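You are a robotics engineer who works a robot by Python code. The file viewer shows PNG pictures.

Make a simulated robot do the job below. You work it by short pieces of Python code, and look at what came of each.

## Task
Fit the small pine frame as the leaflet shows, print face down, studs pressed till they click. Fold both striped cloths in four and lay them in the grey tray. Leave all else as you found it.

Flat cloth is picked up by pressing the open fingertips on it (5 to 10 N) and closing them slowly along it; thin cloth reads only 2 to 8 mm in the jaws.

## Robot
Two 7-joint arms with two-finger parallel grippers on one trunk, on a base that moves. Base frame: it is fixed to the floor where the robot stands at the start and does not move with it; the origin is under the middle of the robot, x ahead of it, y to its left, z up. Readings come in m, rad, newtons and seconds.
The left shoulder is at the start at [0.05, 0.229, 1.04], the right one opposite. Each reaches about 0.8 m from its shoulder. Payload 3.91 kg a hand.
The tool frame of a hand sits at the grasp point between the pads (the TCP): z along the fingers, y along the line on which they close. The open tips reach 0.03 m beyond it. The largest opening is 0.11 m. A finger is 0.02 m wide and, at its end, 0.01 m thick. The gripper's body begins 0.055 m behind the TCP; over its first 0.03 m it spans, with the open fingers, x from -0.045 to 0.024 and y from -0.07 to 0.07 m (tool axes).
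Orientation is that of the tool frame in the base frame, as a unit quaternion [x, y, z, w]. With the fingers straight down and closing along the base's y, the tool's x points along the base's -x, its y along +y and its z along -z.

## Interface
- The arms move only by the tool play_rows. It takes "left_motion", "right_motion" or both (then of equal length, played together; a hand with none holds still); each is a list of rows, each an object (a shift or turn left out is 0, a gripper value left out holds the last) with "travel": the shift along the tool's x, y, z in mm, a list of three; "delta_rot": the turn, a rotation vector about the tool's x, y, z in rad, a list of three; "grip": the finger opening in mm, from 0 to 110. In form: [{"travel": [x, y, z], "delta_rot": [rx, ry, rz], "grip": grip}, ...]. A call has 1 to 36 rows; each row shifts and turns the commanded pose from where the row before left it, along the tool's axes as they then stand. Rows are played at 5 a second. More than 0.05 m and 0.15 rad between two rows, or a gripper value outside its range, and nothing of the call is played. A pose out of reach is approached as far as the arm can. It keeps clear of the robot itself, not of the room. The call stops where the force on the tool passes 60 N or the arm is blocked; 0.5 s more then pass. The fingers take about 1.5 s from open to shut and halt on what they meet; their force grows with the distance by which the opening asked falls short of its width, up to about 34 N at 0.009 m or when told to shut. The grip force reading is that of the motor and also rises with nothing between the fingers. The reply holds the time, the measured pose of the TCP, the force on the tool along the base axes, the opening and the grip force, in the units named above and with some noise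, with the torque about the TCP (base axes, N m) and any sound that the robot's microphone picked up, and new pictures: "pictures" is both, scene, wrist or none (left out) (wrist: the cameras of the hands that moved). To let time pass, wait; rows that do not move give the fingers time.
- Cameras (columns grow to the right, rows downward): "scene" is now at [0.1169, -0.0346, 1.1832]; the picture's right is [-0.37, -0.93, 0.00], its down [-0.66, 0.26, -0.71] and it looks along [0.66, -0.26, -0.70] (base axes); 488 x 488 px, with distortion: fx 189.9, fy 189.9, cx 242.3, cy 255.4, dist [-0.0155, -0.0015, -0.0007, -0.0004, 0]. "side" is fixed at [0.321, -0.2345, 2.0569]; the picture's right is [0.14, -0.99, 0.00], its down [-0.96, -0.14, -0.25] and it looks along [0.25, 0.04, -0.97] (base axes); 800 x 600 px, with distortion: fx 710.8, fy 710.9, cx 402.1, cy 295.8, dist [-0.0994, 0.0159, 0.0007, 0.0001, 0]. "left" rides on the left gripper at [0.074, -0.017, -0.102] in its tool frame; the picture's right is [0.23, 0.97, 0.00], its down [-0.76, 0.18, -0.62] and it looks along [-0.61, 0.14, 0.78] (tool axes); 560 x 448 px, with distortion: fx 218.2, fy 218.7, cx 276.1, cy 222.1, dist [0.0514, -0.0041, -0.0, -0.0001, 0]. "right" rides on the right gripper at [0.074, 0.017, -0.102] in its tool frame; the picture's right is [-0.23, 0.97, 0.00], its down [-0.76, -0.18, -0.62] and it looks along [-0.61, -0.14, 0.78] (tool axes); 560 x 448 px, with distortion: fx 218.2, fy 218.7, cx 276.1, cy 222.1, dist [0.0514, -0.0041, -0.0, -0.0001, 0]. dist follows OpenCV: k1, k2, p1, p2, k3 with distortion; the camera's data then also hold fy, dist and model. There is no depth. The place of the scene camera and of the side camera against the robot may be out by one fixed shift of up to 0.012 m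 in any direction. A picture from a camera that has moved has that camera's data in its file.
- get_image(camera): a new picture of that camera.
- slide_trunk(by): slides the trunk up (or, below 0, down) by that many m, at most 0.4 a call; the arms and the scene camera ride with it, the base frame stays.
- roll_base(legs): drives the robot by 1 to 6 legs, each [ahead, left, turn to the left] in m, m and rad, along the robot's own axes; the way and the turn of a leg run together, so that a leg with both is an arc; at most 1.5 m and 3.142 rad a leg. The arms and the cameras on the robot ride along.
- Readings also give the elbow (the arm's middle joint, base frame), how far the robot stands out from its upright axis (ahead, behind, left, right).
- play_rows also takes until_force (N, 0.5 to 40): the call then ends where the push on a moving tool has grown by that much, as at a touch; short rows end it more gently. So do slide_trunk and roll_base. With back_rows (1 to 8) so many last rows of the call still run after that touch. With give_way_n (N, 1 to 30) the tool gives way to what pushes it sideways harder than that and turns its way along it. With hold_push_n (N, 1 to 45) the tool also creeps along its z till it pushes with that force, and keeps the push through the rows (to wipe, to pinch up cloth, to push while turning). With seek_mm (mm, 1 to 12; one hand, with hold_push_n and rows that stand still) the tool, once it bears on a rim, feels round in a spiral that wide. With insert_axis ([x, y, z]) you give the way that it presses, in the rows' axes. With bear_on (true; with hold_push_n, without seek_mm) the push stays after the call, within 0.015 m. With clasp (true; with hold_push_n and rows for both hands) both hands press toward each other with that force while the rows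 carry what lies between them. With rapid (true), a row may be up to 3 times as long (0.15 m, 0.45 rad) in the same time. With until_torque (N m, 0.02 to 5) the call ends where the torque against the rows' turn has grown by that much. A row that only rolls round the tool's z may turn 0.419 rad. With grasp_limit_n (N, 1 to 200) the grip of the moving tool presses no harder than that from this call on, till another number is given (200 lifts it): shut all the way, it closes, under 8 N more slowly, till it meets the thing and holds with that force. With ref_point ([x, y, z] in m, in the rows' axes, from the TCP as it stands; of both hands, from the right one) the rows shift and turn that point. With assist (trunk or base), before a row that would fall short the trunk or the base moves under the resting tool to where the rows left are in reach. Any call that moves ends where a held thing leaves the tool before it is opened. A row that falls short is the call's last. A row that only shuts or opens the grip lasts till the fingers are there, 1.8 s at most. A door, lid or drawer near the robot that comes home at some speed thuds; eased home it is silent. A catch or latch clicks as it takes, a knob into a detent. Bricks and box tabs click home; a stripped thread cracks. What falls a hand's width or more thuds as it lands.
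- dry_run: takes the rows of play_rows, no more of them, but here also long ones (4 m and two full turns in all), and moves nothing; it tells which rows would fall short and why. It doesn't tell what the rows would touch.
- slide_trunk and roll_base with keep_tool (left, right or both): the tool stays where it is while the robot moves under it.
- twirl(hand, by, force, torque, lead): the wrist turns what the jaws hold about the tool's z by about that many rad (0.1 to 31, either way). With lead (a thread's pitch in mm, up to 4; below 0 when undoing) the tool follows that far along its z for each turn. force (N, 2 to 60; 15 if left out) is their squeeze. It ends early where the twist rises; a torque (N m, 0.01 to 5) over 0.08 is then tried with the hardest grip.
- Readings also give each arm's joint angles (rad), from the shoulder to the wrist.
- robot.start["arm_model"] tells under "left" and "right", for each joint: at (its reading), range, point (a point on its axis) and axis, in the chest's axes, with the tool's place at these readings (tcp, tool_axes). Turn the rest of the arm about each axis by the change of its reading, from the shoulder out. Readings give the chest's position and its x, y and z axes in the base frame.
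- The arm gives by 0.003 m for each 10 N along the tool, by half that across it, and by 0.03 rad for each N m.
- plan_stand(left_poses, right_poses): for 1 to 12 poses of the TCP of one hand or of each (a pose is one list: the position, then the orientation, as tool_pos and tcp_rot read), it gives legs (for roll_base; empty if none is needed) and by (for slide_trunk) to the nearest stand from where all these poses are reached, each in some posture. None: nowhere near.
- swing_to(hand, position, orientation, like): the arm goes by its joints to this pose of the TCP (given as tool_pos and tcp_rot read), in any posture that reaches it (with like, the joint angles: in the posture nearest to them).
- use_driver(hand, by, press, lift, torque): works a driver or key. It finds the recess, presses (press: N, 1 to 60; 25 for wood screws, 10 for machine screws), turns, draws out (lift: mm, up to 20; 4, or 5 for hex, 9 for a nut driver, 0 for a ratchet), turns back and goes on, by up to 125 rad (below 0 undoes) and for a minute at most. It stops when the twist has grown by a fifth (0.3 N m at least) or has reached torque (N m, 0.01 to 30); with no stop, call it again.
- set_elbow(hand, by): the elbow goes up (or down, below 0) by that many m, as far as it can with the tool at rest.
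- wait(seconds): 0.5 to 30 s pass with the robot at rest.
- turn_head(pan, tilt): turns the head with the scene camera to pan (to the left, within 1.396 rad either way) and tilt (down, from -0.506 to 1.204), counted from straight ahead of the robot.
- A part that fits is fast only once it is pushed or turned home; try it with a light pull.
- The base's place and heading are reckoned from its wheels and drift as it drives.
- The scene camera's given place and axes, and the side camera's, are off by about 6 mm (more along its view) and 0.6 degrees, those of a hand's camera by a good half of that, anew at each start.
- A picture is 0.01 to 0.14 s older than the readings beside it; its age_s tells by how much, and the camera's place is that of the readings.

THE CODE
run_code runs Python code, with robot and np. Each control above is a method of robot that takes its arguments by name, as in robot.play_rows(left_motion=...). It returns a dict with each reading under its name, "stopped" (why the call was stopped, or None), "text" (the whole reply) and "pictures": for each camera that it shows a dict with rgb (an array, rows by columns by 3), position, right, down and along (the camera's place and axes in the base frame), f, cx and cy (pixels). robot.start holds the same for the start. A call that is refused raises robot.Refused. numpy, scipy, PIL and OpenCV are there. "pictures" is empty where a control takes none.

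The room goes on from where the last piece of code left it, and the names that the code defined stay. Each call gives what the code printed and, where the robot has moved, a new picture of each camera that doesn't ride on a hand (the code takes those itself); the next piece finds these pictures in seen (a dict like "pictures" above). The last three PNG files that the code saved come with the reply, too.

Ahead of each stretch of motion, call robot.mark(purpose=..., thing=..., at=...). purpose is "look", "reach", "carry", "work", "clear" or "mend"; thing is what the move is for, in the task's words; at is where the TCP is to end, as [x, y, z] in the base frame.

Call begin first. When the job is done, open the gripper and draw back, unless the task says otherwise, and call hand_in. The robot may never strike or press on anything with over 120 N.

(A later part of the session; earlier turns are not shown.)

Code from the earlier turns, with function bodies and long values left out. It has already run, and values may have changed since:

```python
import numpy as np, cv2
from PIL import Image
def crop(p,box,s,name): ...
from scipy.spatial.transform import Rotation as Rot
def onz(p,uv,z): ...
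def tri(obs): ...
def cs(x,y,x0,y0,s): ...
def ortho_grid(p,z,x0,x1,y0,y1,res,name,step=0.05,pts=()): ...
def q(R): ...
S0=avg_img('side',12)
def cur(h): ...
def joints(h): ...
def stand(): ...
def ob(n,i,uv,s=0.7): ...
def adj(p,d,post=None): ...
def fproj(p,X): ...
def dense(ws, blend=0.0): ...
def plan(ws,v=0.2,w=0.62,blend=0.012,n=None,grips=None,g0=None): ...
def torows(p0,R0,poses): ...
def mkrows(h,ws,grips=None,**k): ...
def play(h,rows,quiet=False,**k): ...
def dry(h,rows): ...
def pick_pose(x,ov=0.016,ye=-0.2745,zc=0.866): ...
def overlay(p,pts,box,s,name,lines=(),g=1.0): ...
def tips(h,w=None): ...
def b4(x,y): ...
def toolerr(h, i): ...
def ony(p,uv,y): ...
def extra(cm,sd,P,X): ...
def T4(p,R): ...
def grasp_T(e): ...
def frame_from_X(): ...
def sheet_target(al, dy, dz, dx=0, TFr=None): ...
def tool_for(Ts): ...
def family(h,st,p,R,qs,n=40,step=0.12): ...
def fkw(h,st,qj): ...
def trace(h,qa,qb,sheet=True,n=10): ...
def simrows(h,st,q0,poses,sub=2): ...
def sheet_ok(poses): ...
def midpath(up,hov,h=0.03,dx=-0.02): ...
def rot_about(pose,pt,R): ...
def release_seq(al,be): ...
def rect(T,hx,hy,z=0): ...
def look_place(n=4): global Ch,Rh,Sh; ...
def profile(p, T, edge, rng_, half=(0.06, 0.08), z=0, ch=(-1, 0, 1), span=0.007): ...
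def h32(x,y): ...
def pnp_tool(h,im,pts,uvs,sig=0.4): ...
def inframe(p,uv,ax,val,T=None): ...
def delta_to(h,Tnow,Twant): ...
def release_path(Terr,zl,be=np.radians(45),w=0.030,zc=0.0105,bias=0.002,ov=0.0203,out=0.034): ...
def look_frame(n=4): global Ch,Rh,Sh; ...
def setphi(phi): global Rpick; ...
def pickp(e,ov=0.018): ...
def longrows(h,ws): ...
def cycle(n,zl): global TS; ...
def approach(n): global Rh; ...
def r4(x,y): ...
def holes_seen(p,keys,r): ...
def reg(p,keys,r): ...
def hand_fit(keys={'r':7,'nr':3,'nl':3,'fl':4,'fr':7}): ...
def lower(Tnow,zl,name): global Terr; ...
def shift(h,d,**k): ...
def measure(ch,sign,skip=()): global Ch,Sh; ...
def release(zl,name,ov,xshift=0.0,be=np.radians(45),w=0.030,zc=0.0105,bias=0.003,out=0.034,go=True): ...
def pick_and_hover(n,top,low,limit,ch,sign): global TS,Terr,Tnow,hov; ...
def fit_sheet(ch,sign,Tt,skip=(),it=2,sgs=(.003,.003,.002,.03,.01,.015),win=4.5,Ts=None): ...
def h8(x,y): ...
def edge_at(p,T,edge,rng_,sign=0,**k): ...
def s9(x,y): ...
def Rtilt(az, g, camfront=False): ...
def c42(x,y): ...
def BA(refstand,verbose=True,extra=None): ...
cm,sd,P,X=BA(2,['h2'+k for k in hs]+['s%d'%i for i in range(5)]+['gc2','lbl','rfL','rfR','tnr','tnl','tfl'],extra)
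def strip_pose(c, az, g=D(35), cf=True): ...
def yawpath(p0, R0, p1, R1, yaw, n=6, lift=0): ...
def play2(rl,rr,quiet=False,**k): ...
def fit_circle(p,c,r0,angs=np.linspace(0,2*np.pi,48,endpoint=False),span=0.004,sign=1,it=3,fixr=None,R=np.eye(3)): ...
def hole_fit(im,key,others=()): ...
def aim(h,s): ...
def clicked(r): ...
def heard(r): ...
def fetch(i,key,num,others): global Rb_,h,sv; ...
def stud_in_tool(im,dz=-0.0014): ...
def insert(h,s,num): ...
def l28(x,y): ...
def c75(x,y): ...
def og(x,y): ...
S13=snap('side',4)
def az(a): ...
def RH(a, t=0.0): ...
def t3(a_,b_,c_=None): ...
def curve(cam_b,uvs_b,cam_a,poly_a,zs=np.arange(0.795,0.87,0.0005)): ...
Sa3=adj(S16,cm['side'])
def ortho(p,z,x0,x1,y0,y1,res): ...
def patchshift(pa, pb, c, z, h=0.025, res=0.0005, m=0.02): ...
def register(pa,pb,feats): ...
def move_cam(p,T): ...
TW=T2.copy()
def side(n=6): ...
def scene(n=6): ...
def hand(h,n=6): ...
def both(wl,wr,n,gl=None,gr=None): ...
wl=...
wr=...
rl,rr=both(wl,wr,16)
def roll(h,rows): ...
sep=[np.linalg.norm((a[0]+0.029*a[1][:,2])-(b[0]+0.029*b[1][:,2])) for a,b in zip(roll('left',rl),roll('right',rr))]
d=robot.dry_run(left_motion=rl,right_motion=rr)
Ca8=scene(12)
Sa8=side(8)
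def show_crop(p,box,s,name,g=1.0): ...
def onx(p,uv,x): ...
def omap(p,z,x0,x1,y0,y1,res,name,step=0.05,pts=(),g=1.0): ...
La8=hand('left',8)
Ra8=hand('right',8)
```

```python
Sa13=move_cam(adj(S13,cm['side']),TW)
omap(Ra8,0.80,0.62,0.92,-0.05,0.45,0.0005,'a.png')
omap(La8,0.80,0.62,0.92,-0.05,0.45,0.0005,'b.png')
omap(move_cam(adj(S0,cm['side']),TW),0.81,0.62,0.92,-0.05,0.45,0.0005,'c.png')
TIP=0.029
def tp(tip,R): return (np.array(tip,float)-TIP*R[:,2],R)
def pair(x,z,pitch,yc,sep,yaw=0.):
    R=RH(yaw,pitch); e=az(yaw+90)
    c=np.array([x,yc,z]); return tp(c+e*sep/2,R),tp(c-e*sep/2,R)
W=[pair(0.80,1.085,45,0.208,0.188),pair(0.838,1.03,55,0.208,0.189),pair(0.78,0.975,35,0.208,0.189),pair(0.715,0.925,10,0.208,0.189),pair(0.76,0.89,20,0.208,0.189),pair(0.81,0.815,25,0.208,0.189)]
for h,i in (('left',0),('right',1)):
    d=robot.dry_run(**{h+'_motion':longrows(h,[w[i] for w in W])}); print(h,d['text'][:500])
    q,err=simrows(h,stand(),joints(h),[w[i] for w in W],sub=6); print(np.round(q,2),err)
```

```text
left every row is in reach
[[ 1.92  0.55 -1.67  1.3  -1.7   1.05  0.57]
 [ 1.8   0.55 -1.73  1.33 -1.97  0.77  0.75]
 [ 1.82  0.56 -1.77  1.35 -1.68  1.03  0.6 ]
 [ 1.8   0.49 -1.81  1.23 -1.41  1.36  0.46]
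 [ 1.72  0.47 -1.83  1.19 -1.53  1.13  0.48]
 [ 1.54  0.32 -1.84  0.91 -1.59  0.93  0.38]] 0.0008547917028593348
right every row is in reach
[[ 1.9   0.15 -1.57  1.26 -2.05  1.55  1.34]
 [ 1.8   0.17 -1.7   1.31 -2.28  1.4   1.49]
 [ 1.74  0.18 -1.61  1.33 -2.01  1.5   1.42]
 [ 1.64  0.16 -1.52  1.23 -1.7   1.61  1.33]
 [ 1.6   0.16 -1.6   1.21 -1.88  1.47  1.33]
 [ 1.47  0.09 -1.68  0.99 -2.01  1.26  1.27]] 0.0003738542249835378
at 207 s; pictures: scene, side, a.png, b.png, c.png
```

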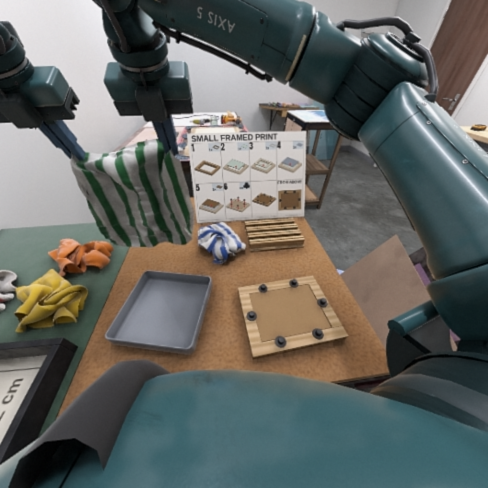

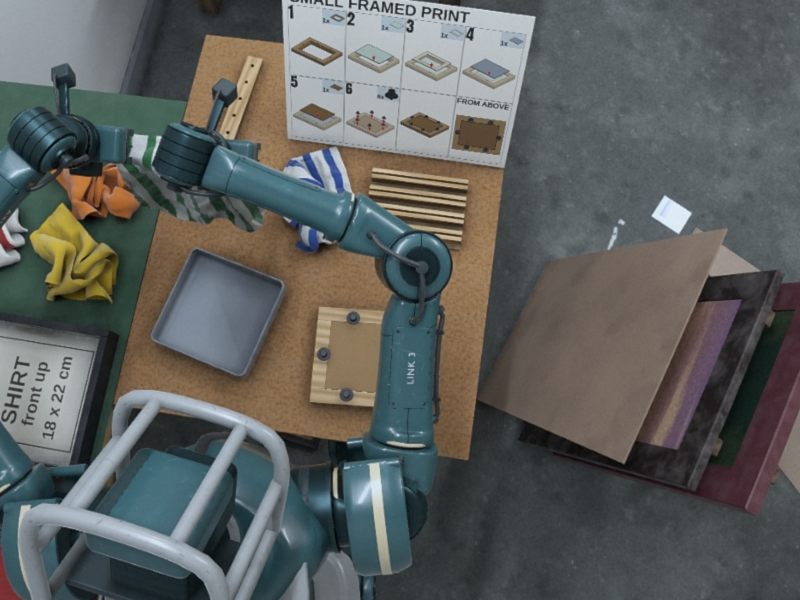

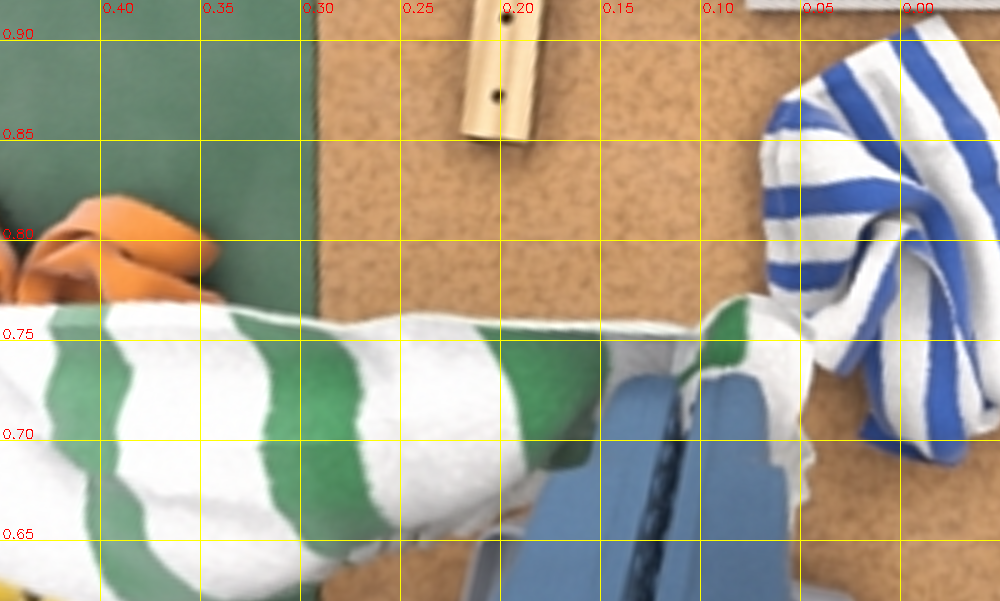

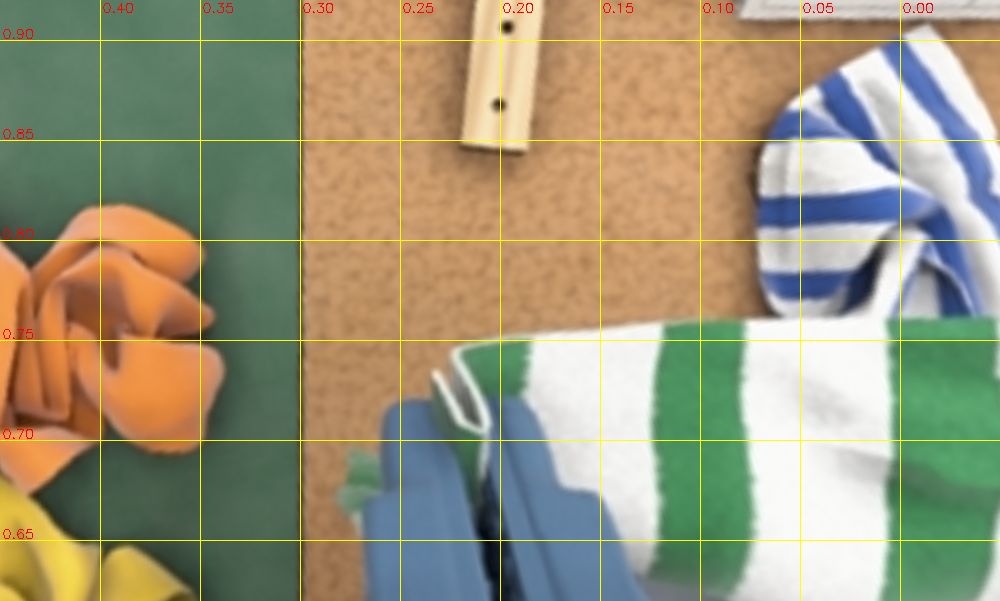

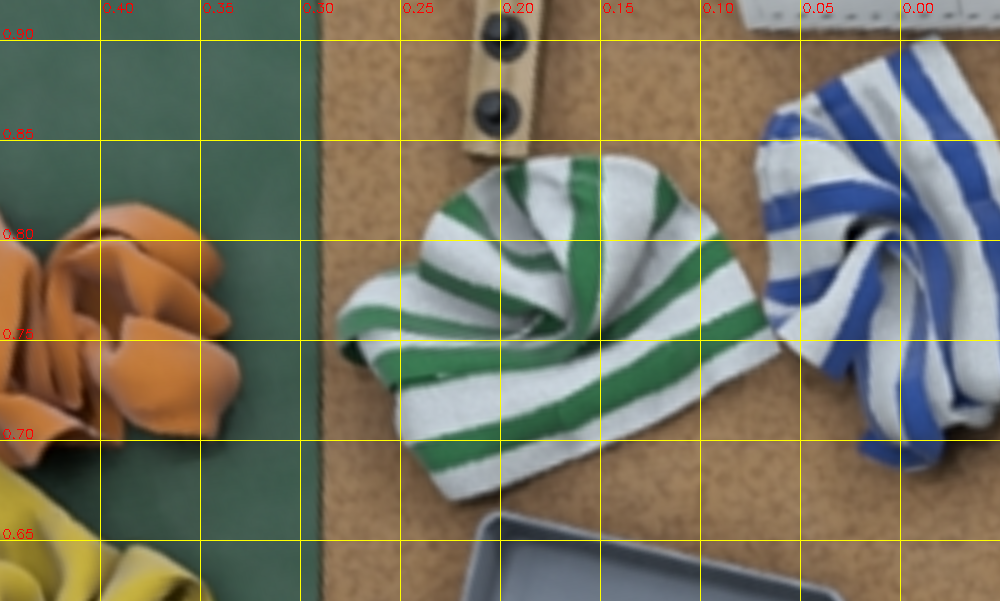

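```python
YC=0.200; SEP=0.189
W=[pair(0.80,1.085,42,0.19,0.187),pair(0.85,1.05,55,YC,SEP)]
rl,rr=both([w[0] for w in W],[w[1] for w in W],10)
robot.mark(purpose='work',thing='green striped cloth',at=W[-1][1][0].tolist())
r=play2(rl,rr)
Ca9=scene(10); Sa9=side(6); La9=hand('left',4); Ra9=hand('right',4)
show_crop(Ca9,(70,130,230,280),7,'a.png',0.7)
show_crop(Sa9,(120,70,300,210),7,'b.png',0.7)
Image.fromarray(np.hstack([La9['rgb'],Ra9['rgb']]).astype(np.uint8)).save('c.png')
```

```text
t 209.9 stopped: None
  left pos [0.8267 0.2944 1.067 ] z [ 0.819 -0.001 -0.573] F [0.1, -0.5, 2.6] T [0.04, 0.3, 0.09] w 0.0025 gf 34.2 q [ 1.82  0.49 -1.72  1.24 -1.91  0.79  0.7 ]
  right pos [0.8262 0.1053 1.0667] z [ 0.818  0.007 -0.575] F [0.0, 0.0, -1.0] T [-0.01, -0.11, -0.02] w 0.0021 gf 21.0 q [ 1.82  0.19 -1.67  1.27 -2.27  1.39  1.42]
  > left joints allow a turn about the tool's z of: [3.665, -2.443]
  > right joints allow a turn about the tool's z of: [1.92, -4.538]
  elbows [0.396, 0.4141, 1.1589] [0.5831, -0.183, 1.1651] chest z 1.0922
at 211 s; pictures: scene, side, a.png, b.png, c.png
```

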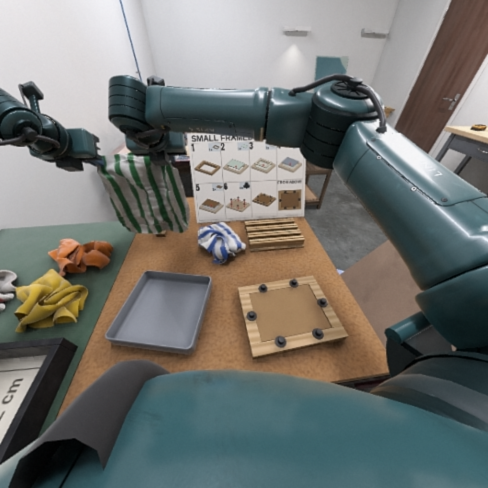

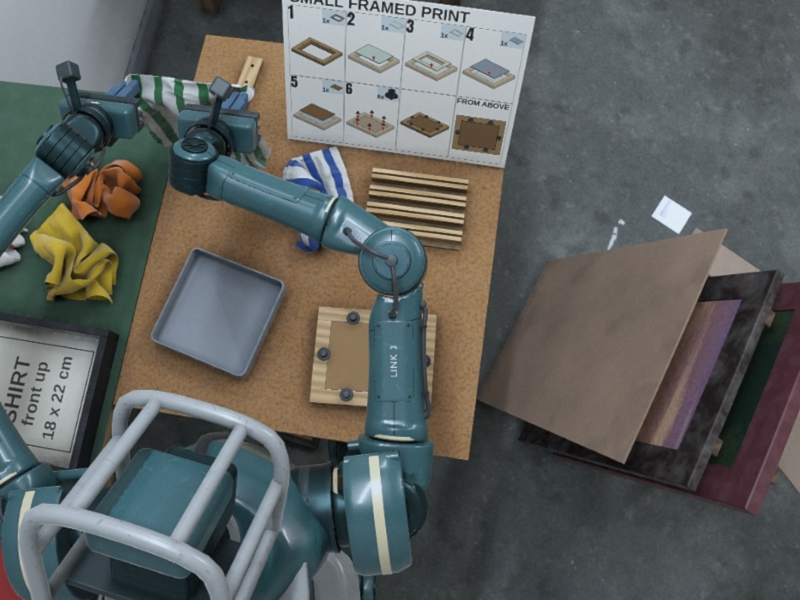

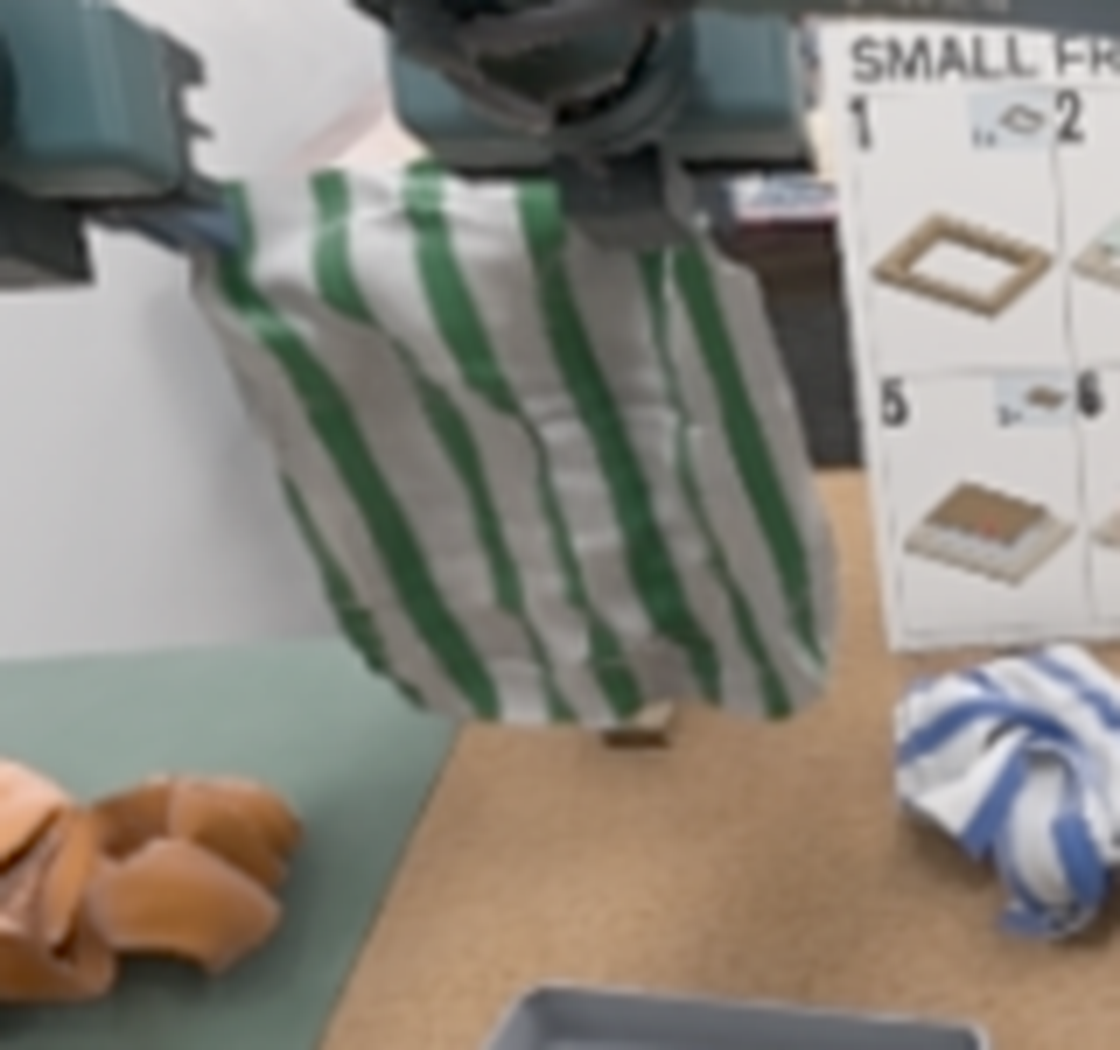

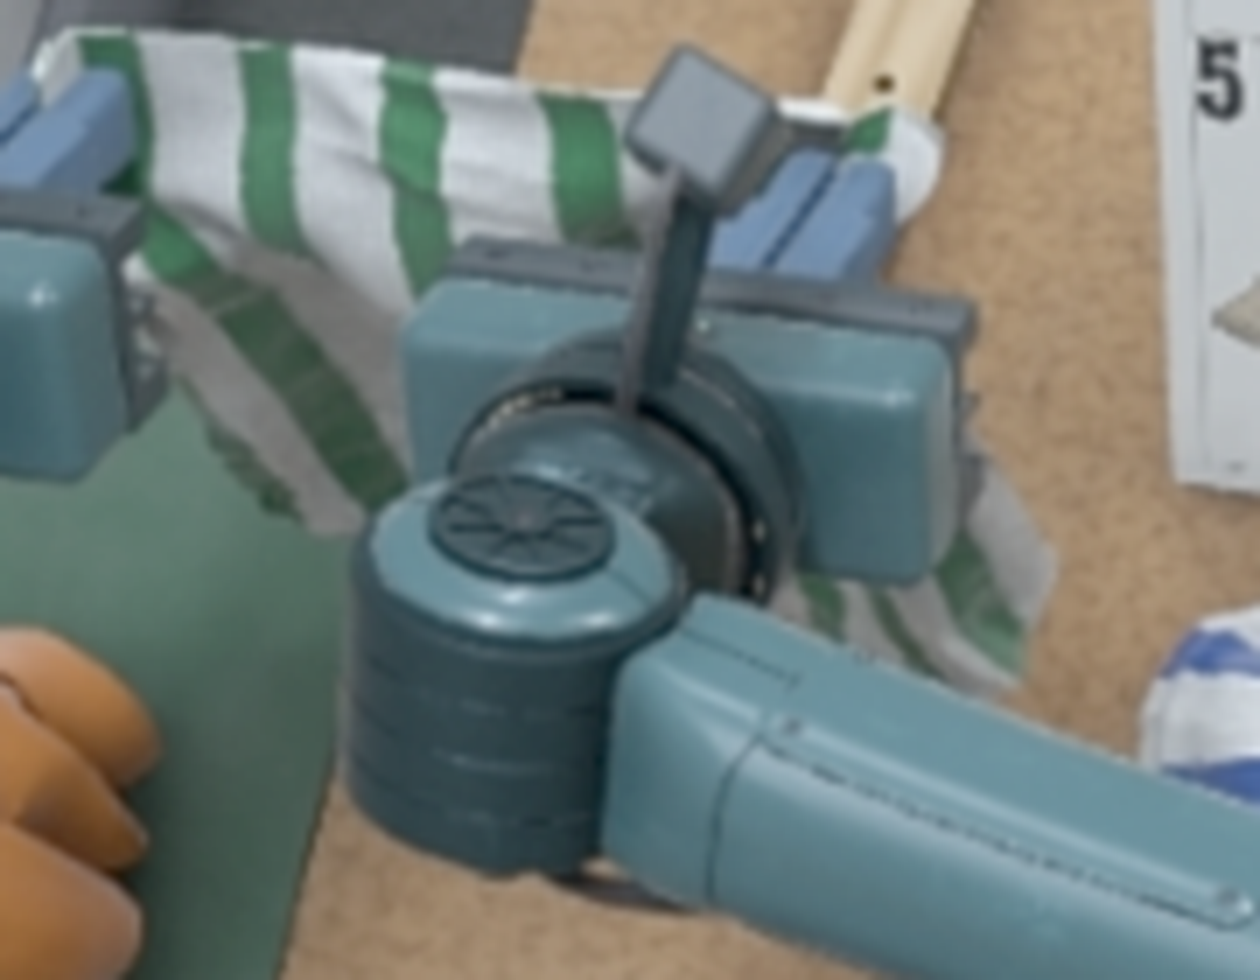

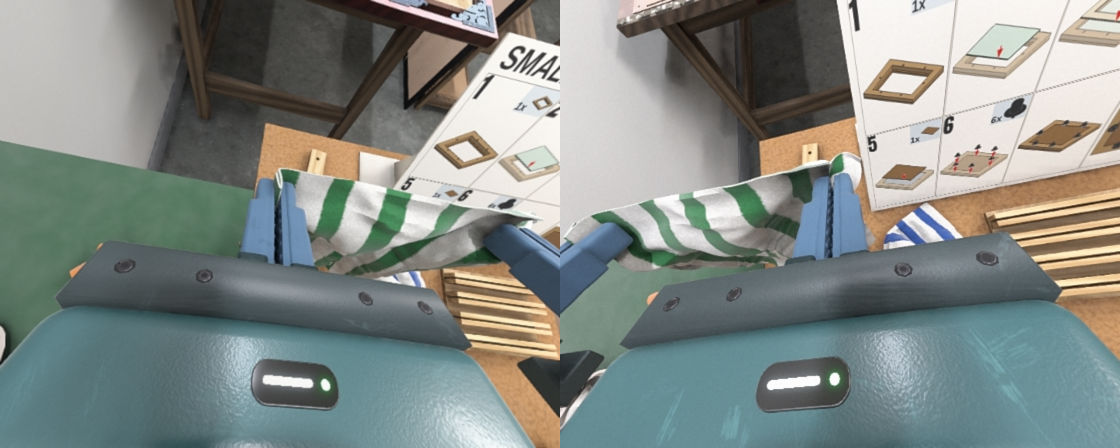

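```python
for n,c_,s_ in [('s7 bot',(415,708),(298,515)),('s1 bot',(822,665),(1020,672))]:
    p,e=tri([(Ca9,cs(*c_,70,130,7)),(Sa9,cs(*s_,120,70,7))]); print(n,np.round(p,4),np.round(e,1))
for uv in [(780,718),(610,728),(490,720)]:
    print(uv,[np.round(onx(Ca9,cs(*uv,70,130,7),x),3) for x in (0.81,0.825,0.84)])
```

```text
s7 bot [0.8574 0.3074 0.823 ] [4.5 4.5]
s1 bot [0.8242 0.0963 0.8552] [0.8 0.8]
(780, 718) [array([0.81 , 0.119, 0.837]), array([0.825, 0.123, 0.826]), array([0.84 , 0.127, 0.815])]
(610, 728) [array([0.81 , 0.196, 0.838]), array([0.825, 0.202, 0.827]), array([0.84 , 0.208, 0.816])]
(490, 720) [array([0.81 , 0.246, 0.847]), array([0.825, 0.254, 0.836]), array([0.84 , 0.262, 0.825])]
at 211 s; pictures: none, as the robot has not moved
```

```python
W=[pair(0.838,1.02,50,YC,SEP),pair(0.79,0.972,33,YC,SEP),pair(0.733,0.918,8,YC,SEP)]
rl,rr=both([w[0] for w in W],[w[1] for w in W],15)
robot.mark(purpose='work',thing='green striped cloth',at=W[-1][1][0].tolist())
r=play2(rl,rr)
Ca9=scene(10); Sa9=side(6); La9=hand('left',6); Ra9=hand('right',6)
show_crop(Ca9,(70,170,230,310),7,'a.png',0.7)
show_crop(La9,(130,20,560,300),3,'b.png',0.9)
show_crop(Ra9,(0,20,430,300),3,'c.png',0.9)
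```

```text
t 214.7 stopped: None
  left pos [0.7292 0.2946 0.9462] z [ 0.142  0.004 -0.99 ] F [0.0, -0.4, 0.9] T [0.05, 0.02, 0.06] w 0.0025 gf 33.7 q [ 1.74  0.4  -1.75  1.07 -1.44  1.42  0.4 ]
  right pos [0.7294 0.106  0.9473] z [ 0.138  0.002 -0.99 ] F [-0.5, 0.1, -0.5] T [0.0, -0.08, -0.02] w 0.0021 gf 20.5 q [ 1.61  0.15 -1.48  1.14 -1.7   1.62  1.24]
  > left joints allow a turn about the tool's z of: [3.316, -2.618]
  > right joints allow a turn about the tool's z of: [1.745, -4.189]
  elbows [0.418, 0.3922, 1.138] [0.589, -0.1709, 1.106] chest z 1.0922
at 215 s; pictures: scene, side, a.png, b.png, c.png
```

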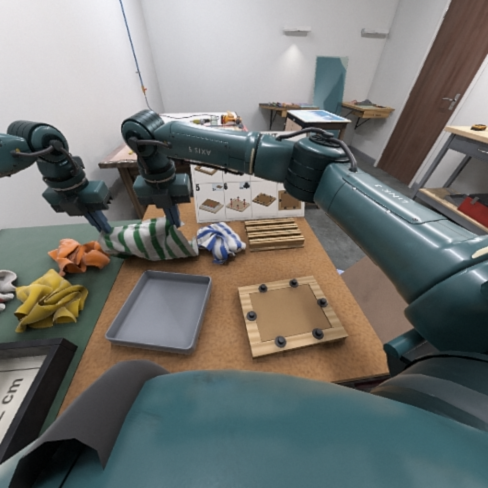

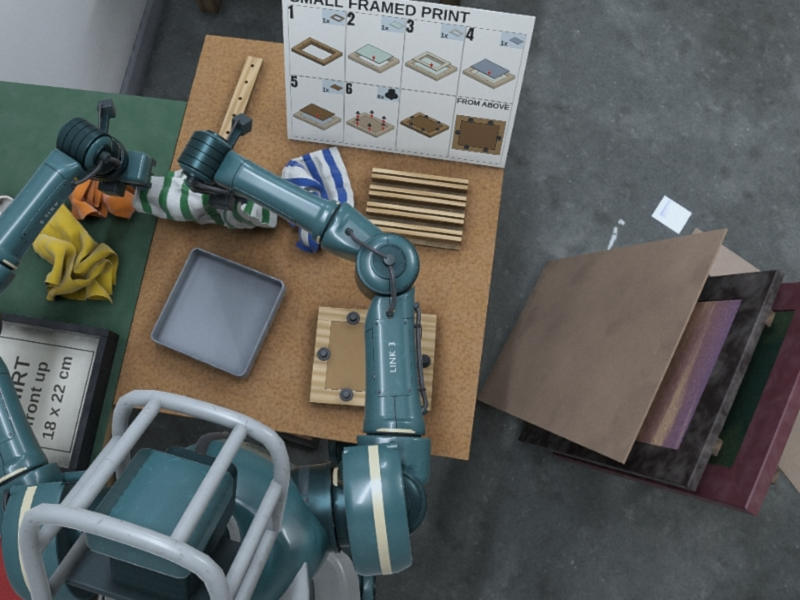

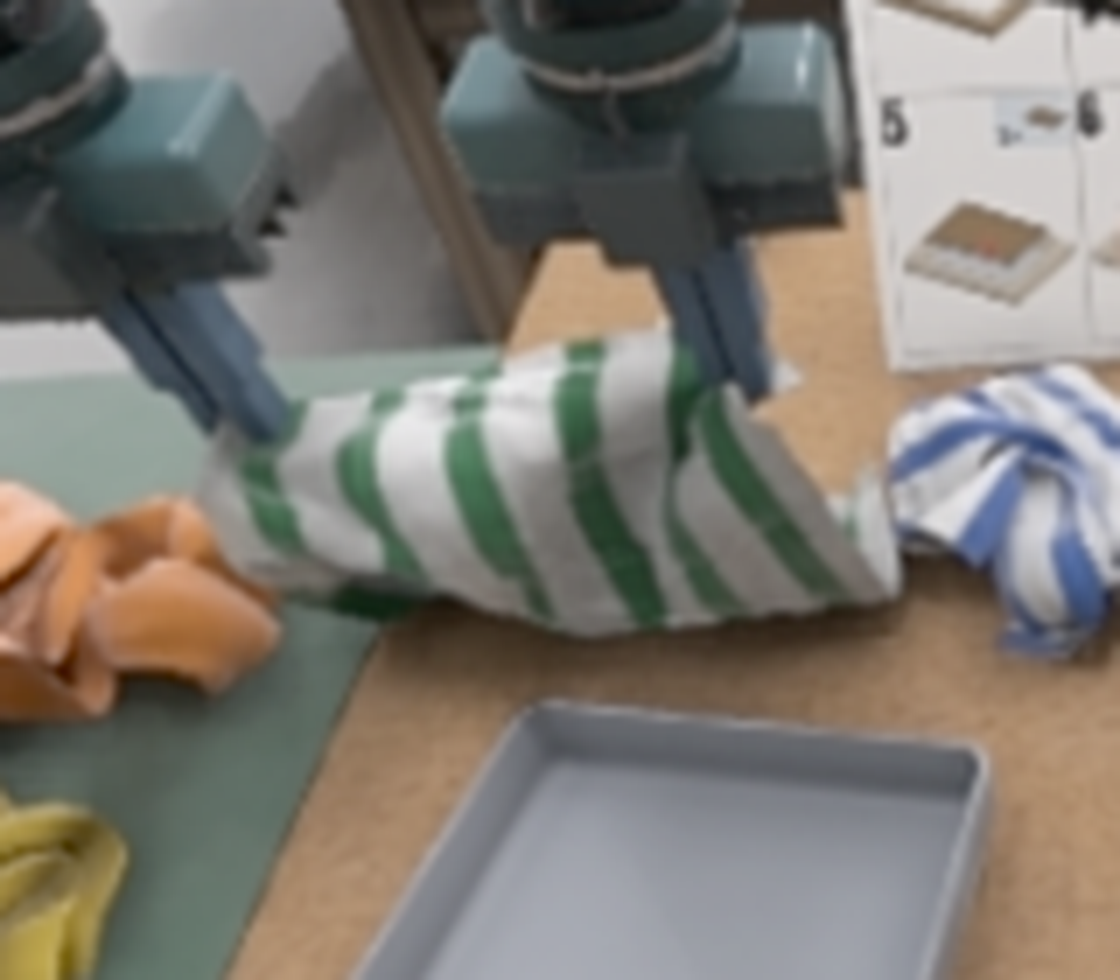

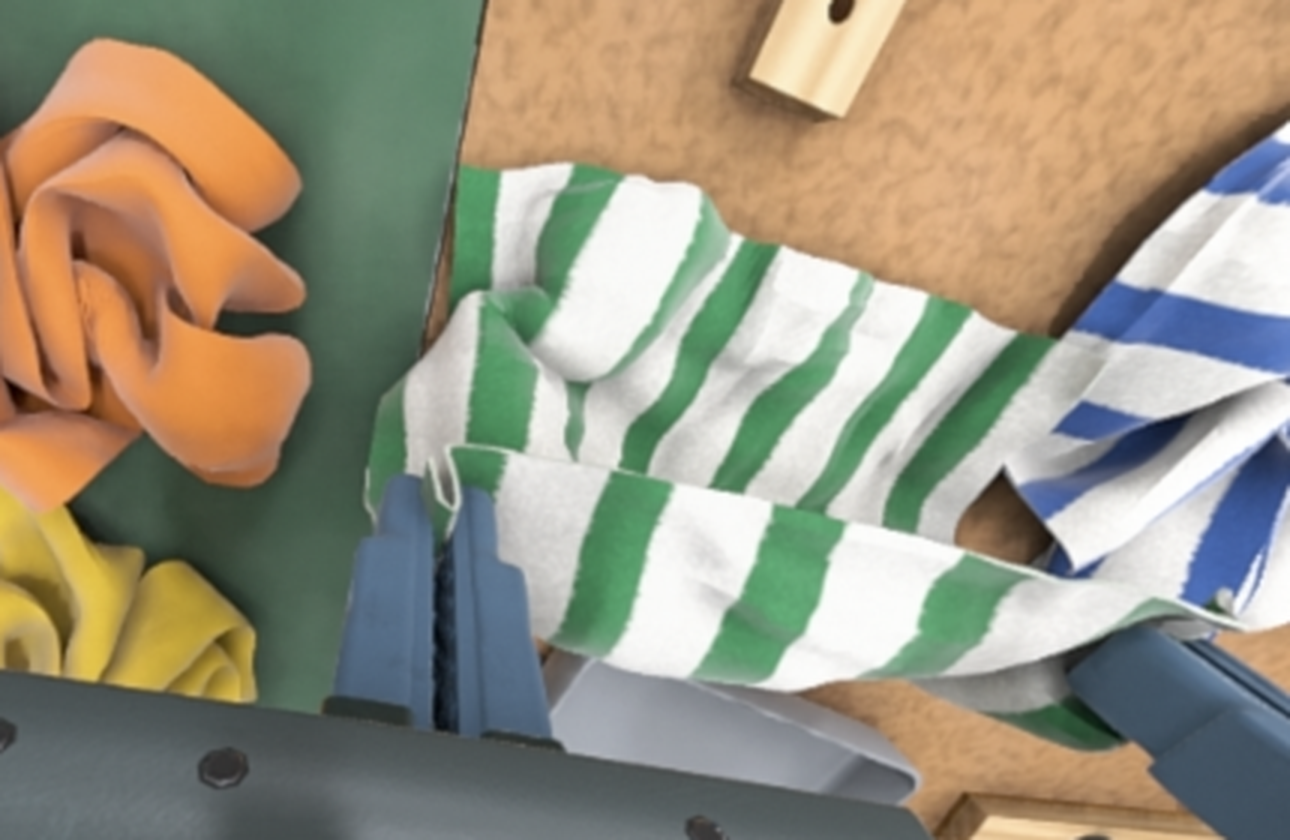

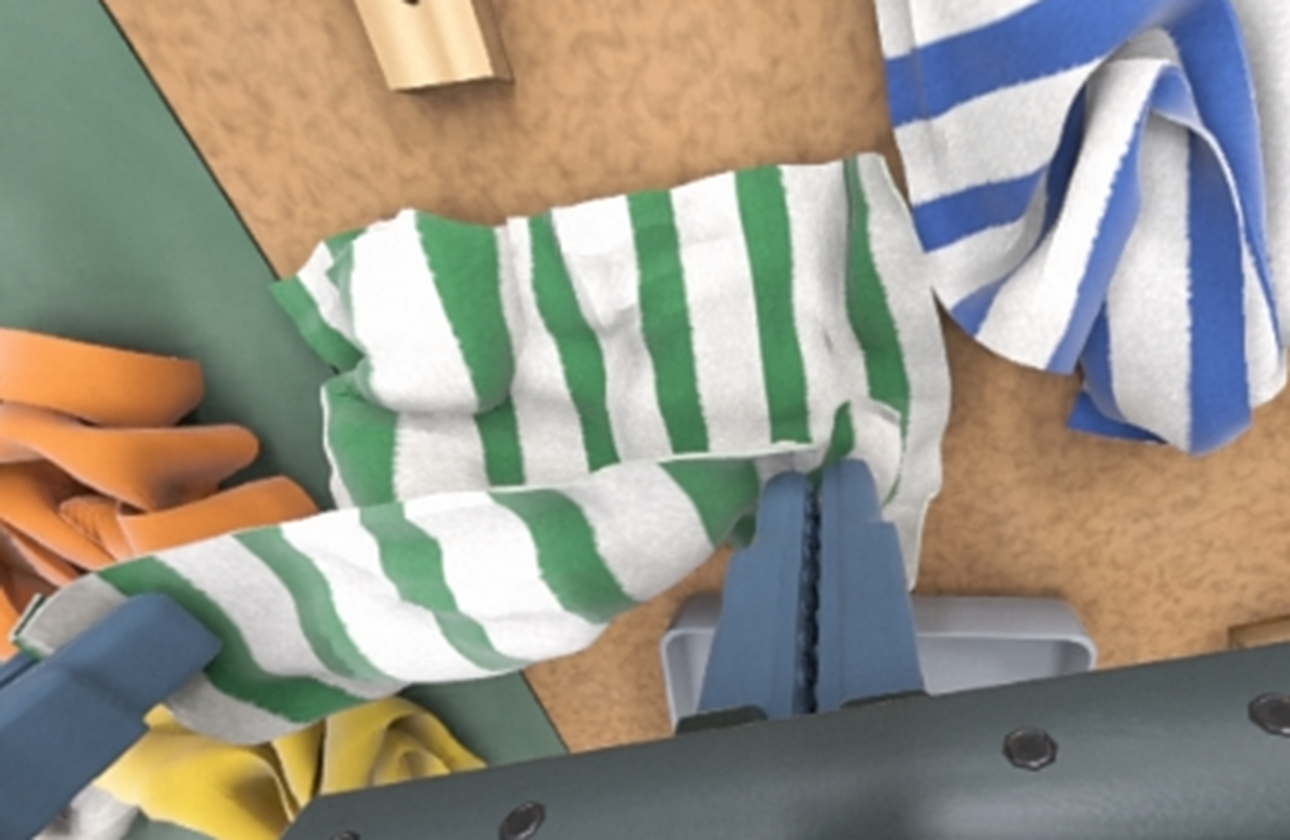

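```python
G={}
for n,l_,r_ in [('D',(458,165),(270,285)),('7',(500,170),(292,278)),('6a',(575,163),(322,240)),('6b',(622,177),(362,228)),('5a',(698,187),(413,210)),('4a',(745,238),(528,218)),('4b',(780,245),(552,210)),('3a',(865,272),(628,195)),('3b',(878,279),(670,190)),('2a',(932,293),(735,170)),('2b',(975,311),(778,165)),('1a',(1020,333),(843,157)),('hump',(575,382),(480,412)),('k7',(485,292),(322,385))]:
    p,e=tri([(La9,cs(*l_,130,20,3)),(Ra9,cs(*r_,0,20,3))]); G[n]=p; print(n,np.round(p,4),np.round(e,1))
omap(La9,0.802,0.66,0.88,0.03,0.37,0.0003,'a.png',step=0.02)
omap(Ra9,0.802,0.66,0.88,0.03,0.37,0.0003,'b.png',step=0.02)
```

```text
D [0.8089 0.299  0.7965] [1.6 1.6]
7 [0.8095 0.2856 0.8021] [0.9 0.9]
6a [0.8163 0.2634 0.8086] [1.5 1.5]
6b [0.8162 0.2478 0.8096] [1.8 1.8]
5a [0.8172 0.2251 0.8158] [1.1 1.1]
4a [0.8089 0.1972 0.7992] [1.4 1.4]
4b [0.809  0.1864 0.8036] [1.3 1.3]
3a [0.8068 0.1579 0.8108] [1.4 1.4]
3b [0.806  0.1463 0.801 ] [1.2 1.2]
2a [0.8061 0.1237 0.7992] [1.6 1.6]
2b [0.8037 0.109  0.8043] [1.7 1.7]
1a [0.8006 0.0881 0.8038] [2.1 2.1]
hump [0.7539 0.2419 0.8075] [1.7 1.7]
k7 [0.7761 0.2836 0.8206] [1.1 1.1]
at 215 s; pictures: a.png, b.png
```

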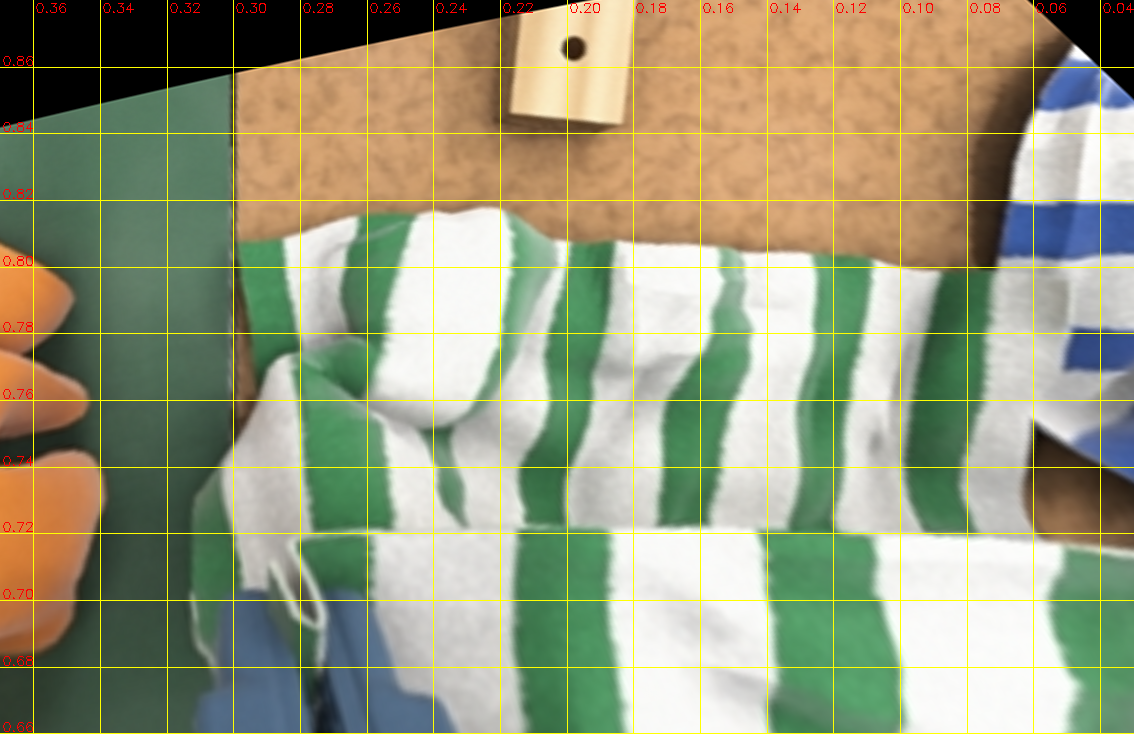

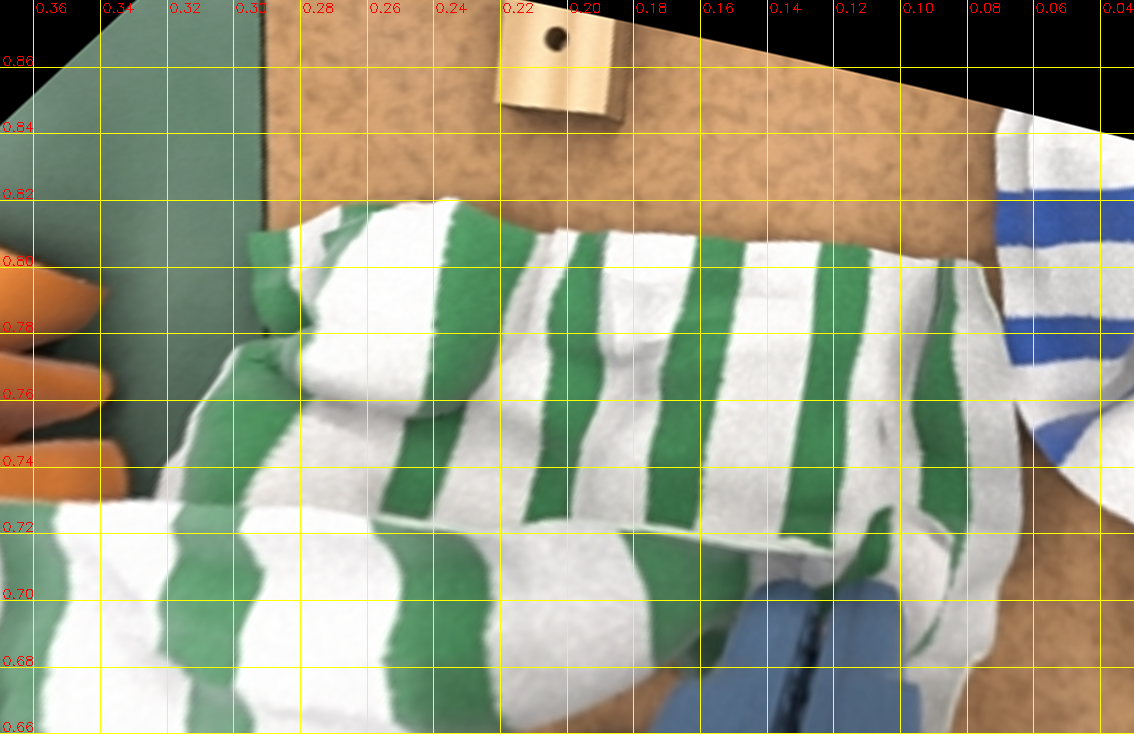

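```python
YC=0.207
W=[pair(0.775,0.99,30,0.203,SEP),pair(0.845,1.052,52,YC,SEP),pair(0.88,1.052,58,YC,SEP)]
rl,rr=both([w[0] for w in W],[w[1] for w in W],13)
robot.mark(purpose='mend',thing='green striped cloth',at=W[-1][1][0].tolist())
r=play2(rl,rr,quiet=True)
Cx=scene(6); show_crop(Cx,(70,130,230,280),7,'a.png',0.7)
W=[pair(0.855,1.025,52,YC,SEP),pair(0.80,1.002,38,YC,SEP),pair(0.755,0.965,22,YC,SEP),pair(0.73,0.925,8,YC,SEP)]
rl,rr=both([w[0] for w in W],[w[1] for w in W],14)
robot.mark(purpose='work',thing='green striped cloth',at=W[-1][1][0].tolist())
r=play2(rl,rr)
Ca9=scene(10); La9=hand('left',6); Ra9=hand('right',6)
show_crop(La9,(130,20,560,300),3,'b.png',0.9)
show_crop(Ra9,(0,20,430,300),3,'c.png',0.9)
```

```text
t 224.2 stopped: None
  left pos [0.7255 0.3029 0.9538] z [ 0.134 -0.    -0.991] F [0.1, -0.1, 1.1] T [0.0, 0.02, 0.04] w 0.0025 gf 34.2 q [ 1.76  0.42 -1.76  1.08 -1.42  1.43  0.38]
  right pos [0.7257 0.1126 0.9533] z [ 0.142 -0.    -0.99 ] F [-0.9, 0.2, -0.6] T [-0.01, -0.13, -0.02] w 0.0021 gf 20.8 q [ 1.63  0.13 -1.49  1.13 -1.69  1.63  1.25]
  > left joints allow a turn about the tool's z of: [3.316, -2.618]
  > right joints allow a turn about the tool's z of: [1.745, -4.189]
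  elbows [0.414, 0.396, 1.143] [0.5881, -0.1652, 1.111] chest z 1.0922
at 224 s; pictures: scene, side, a.png, b.png, c.png
```

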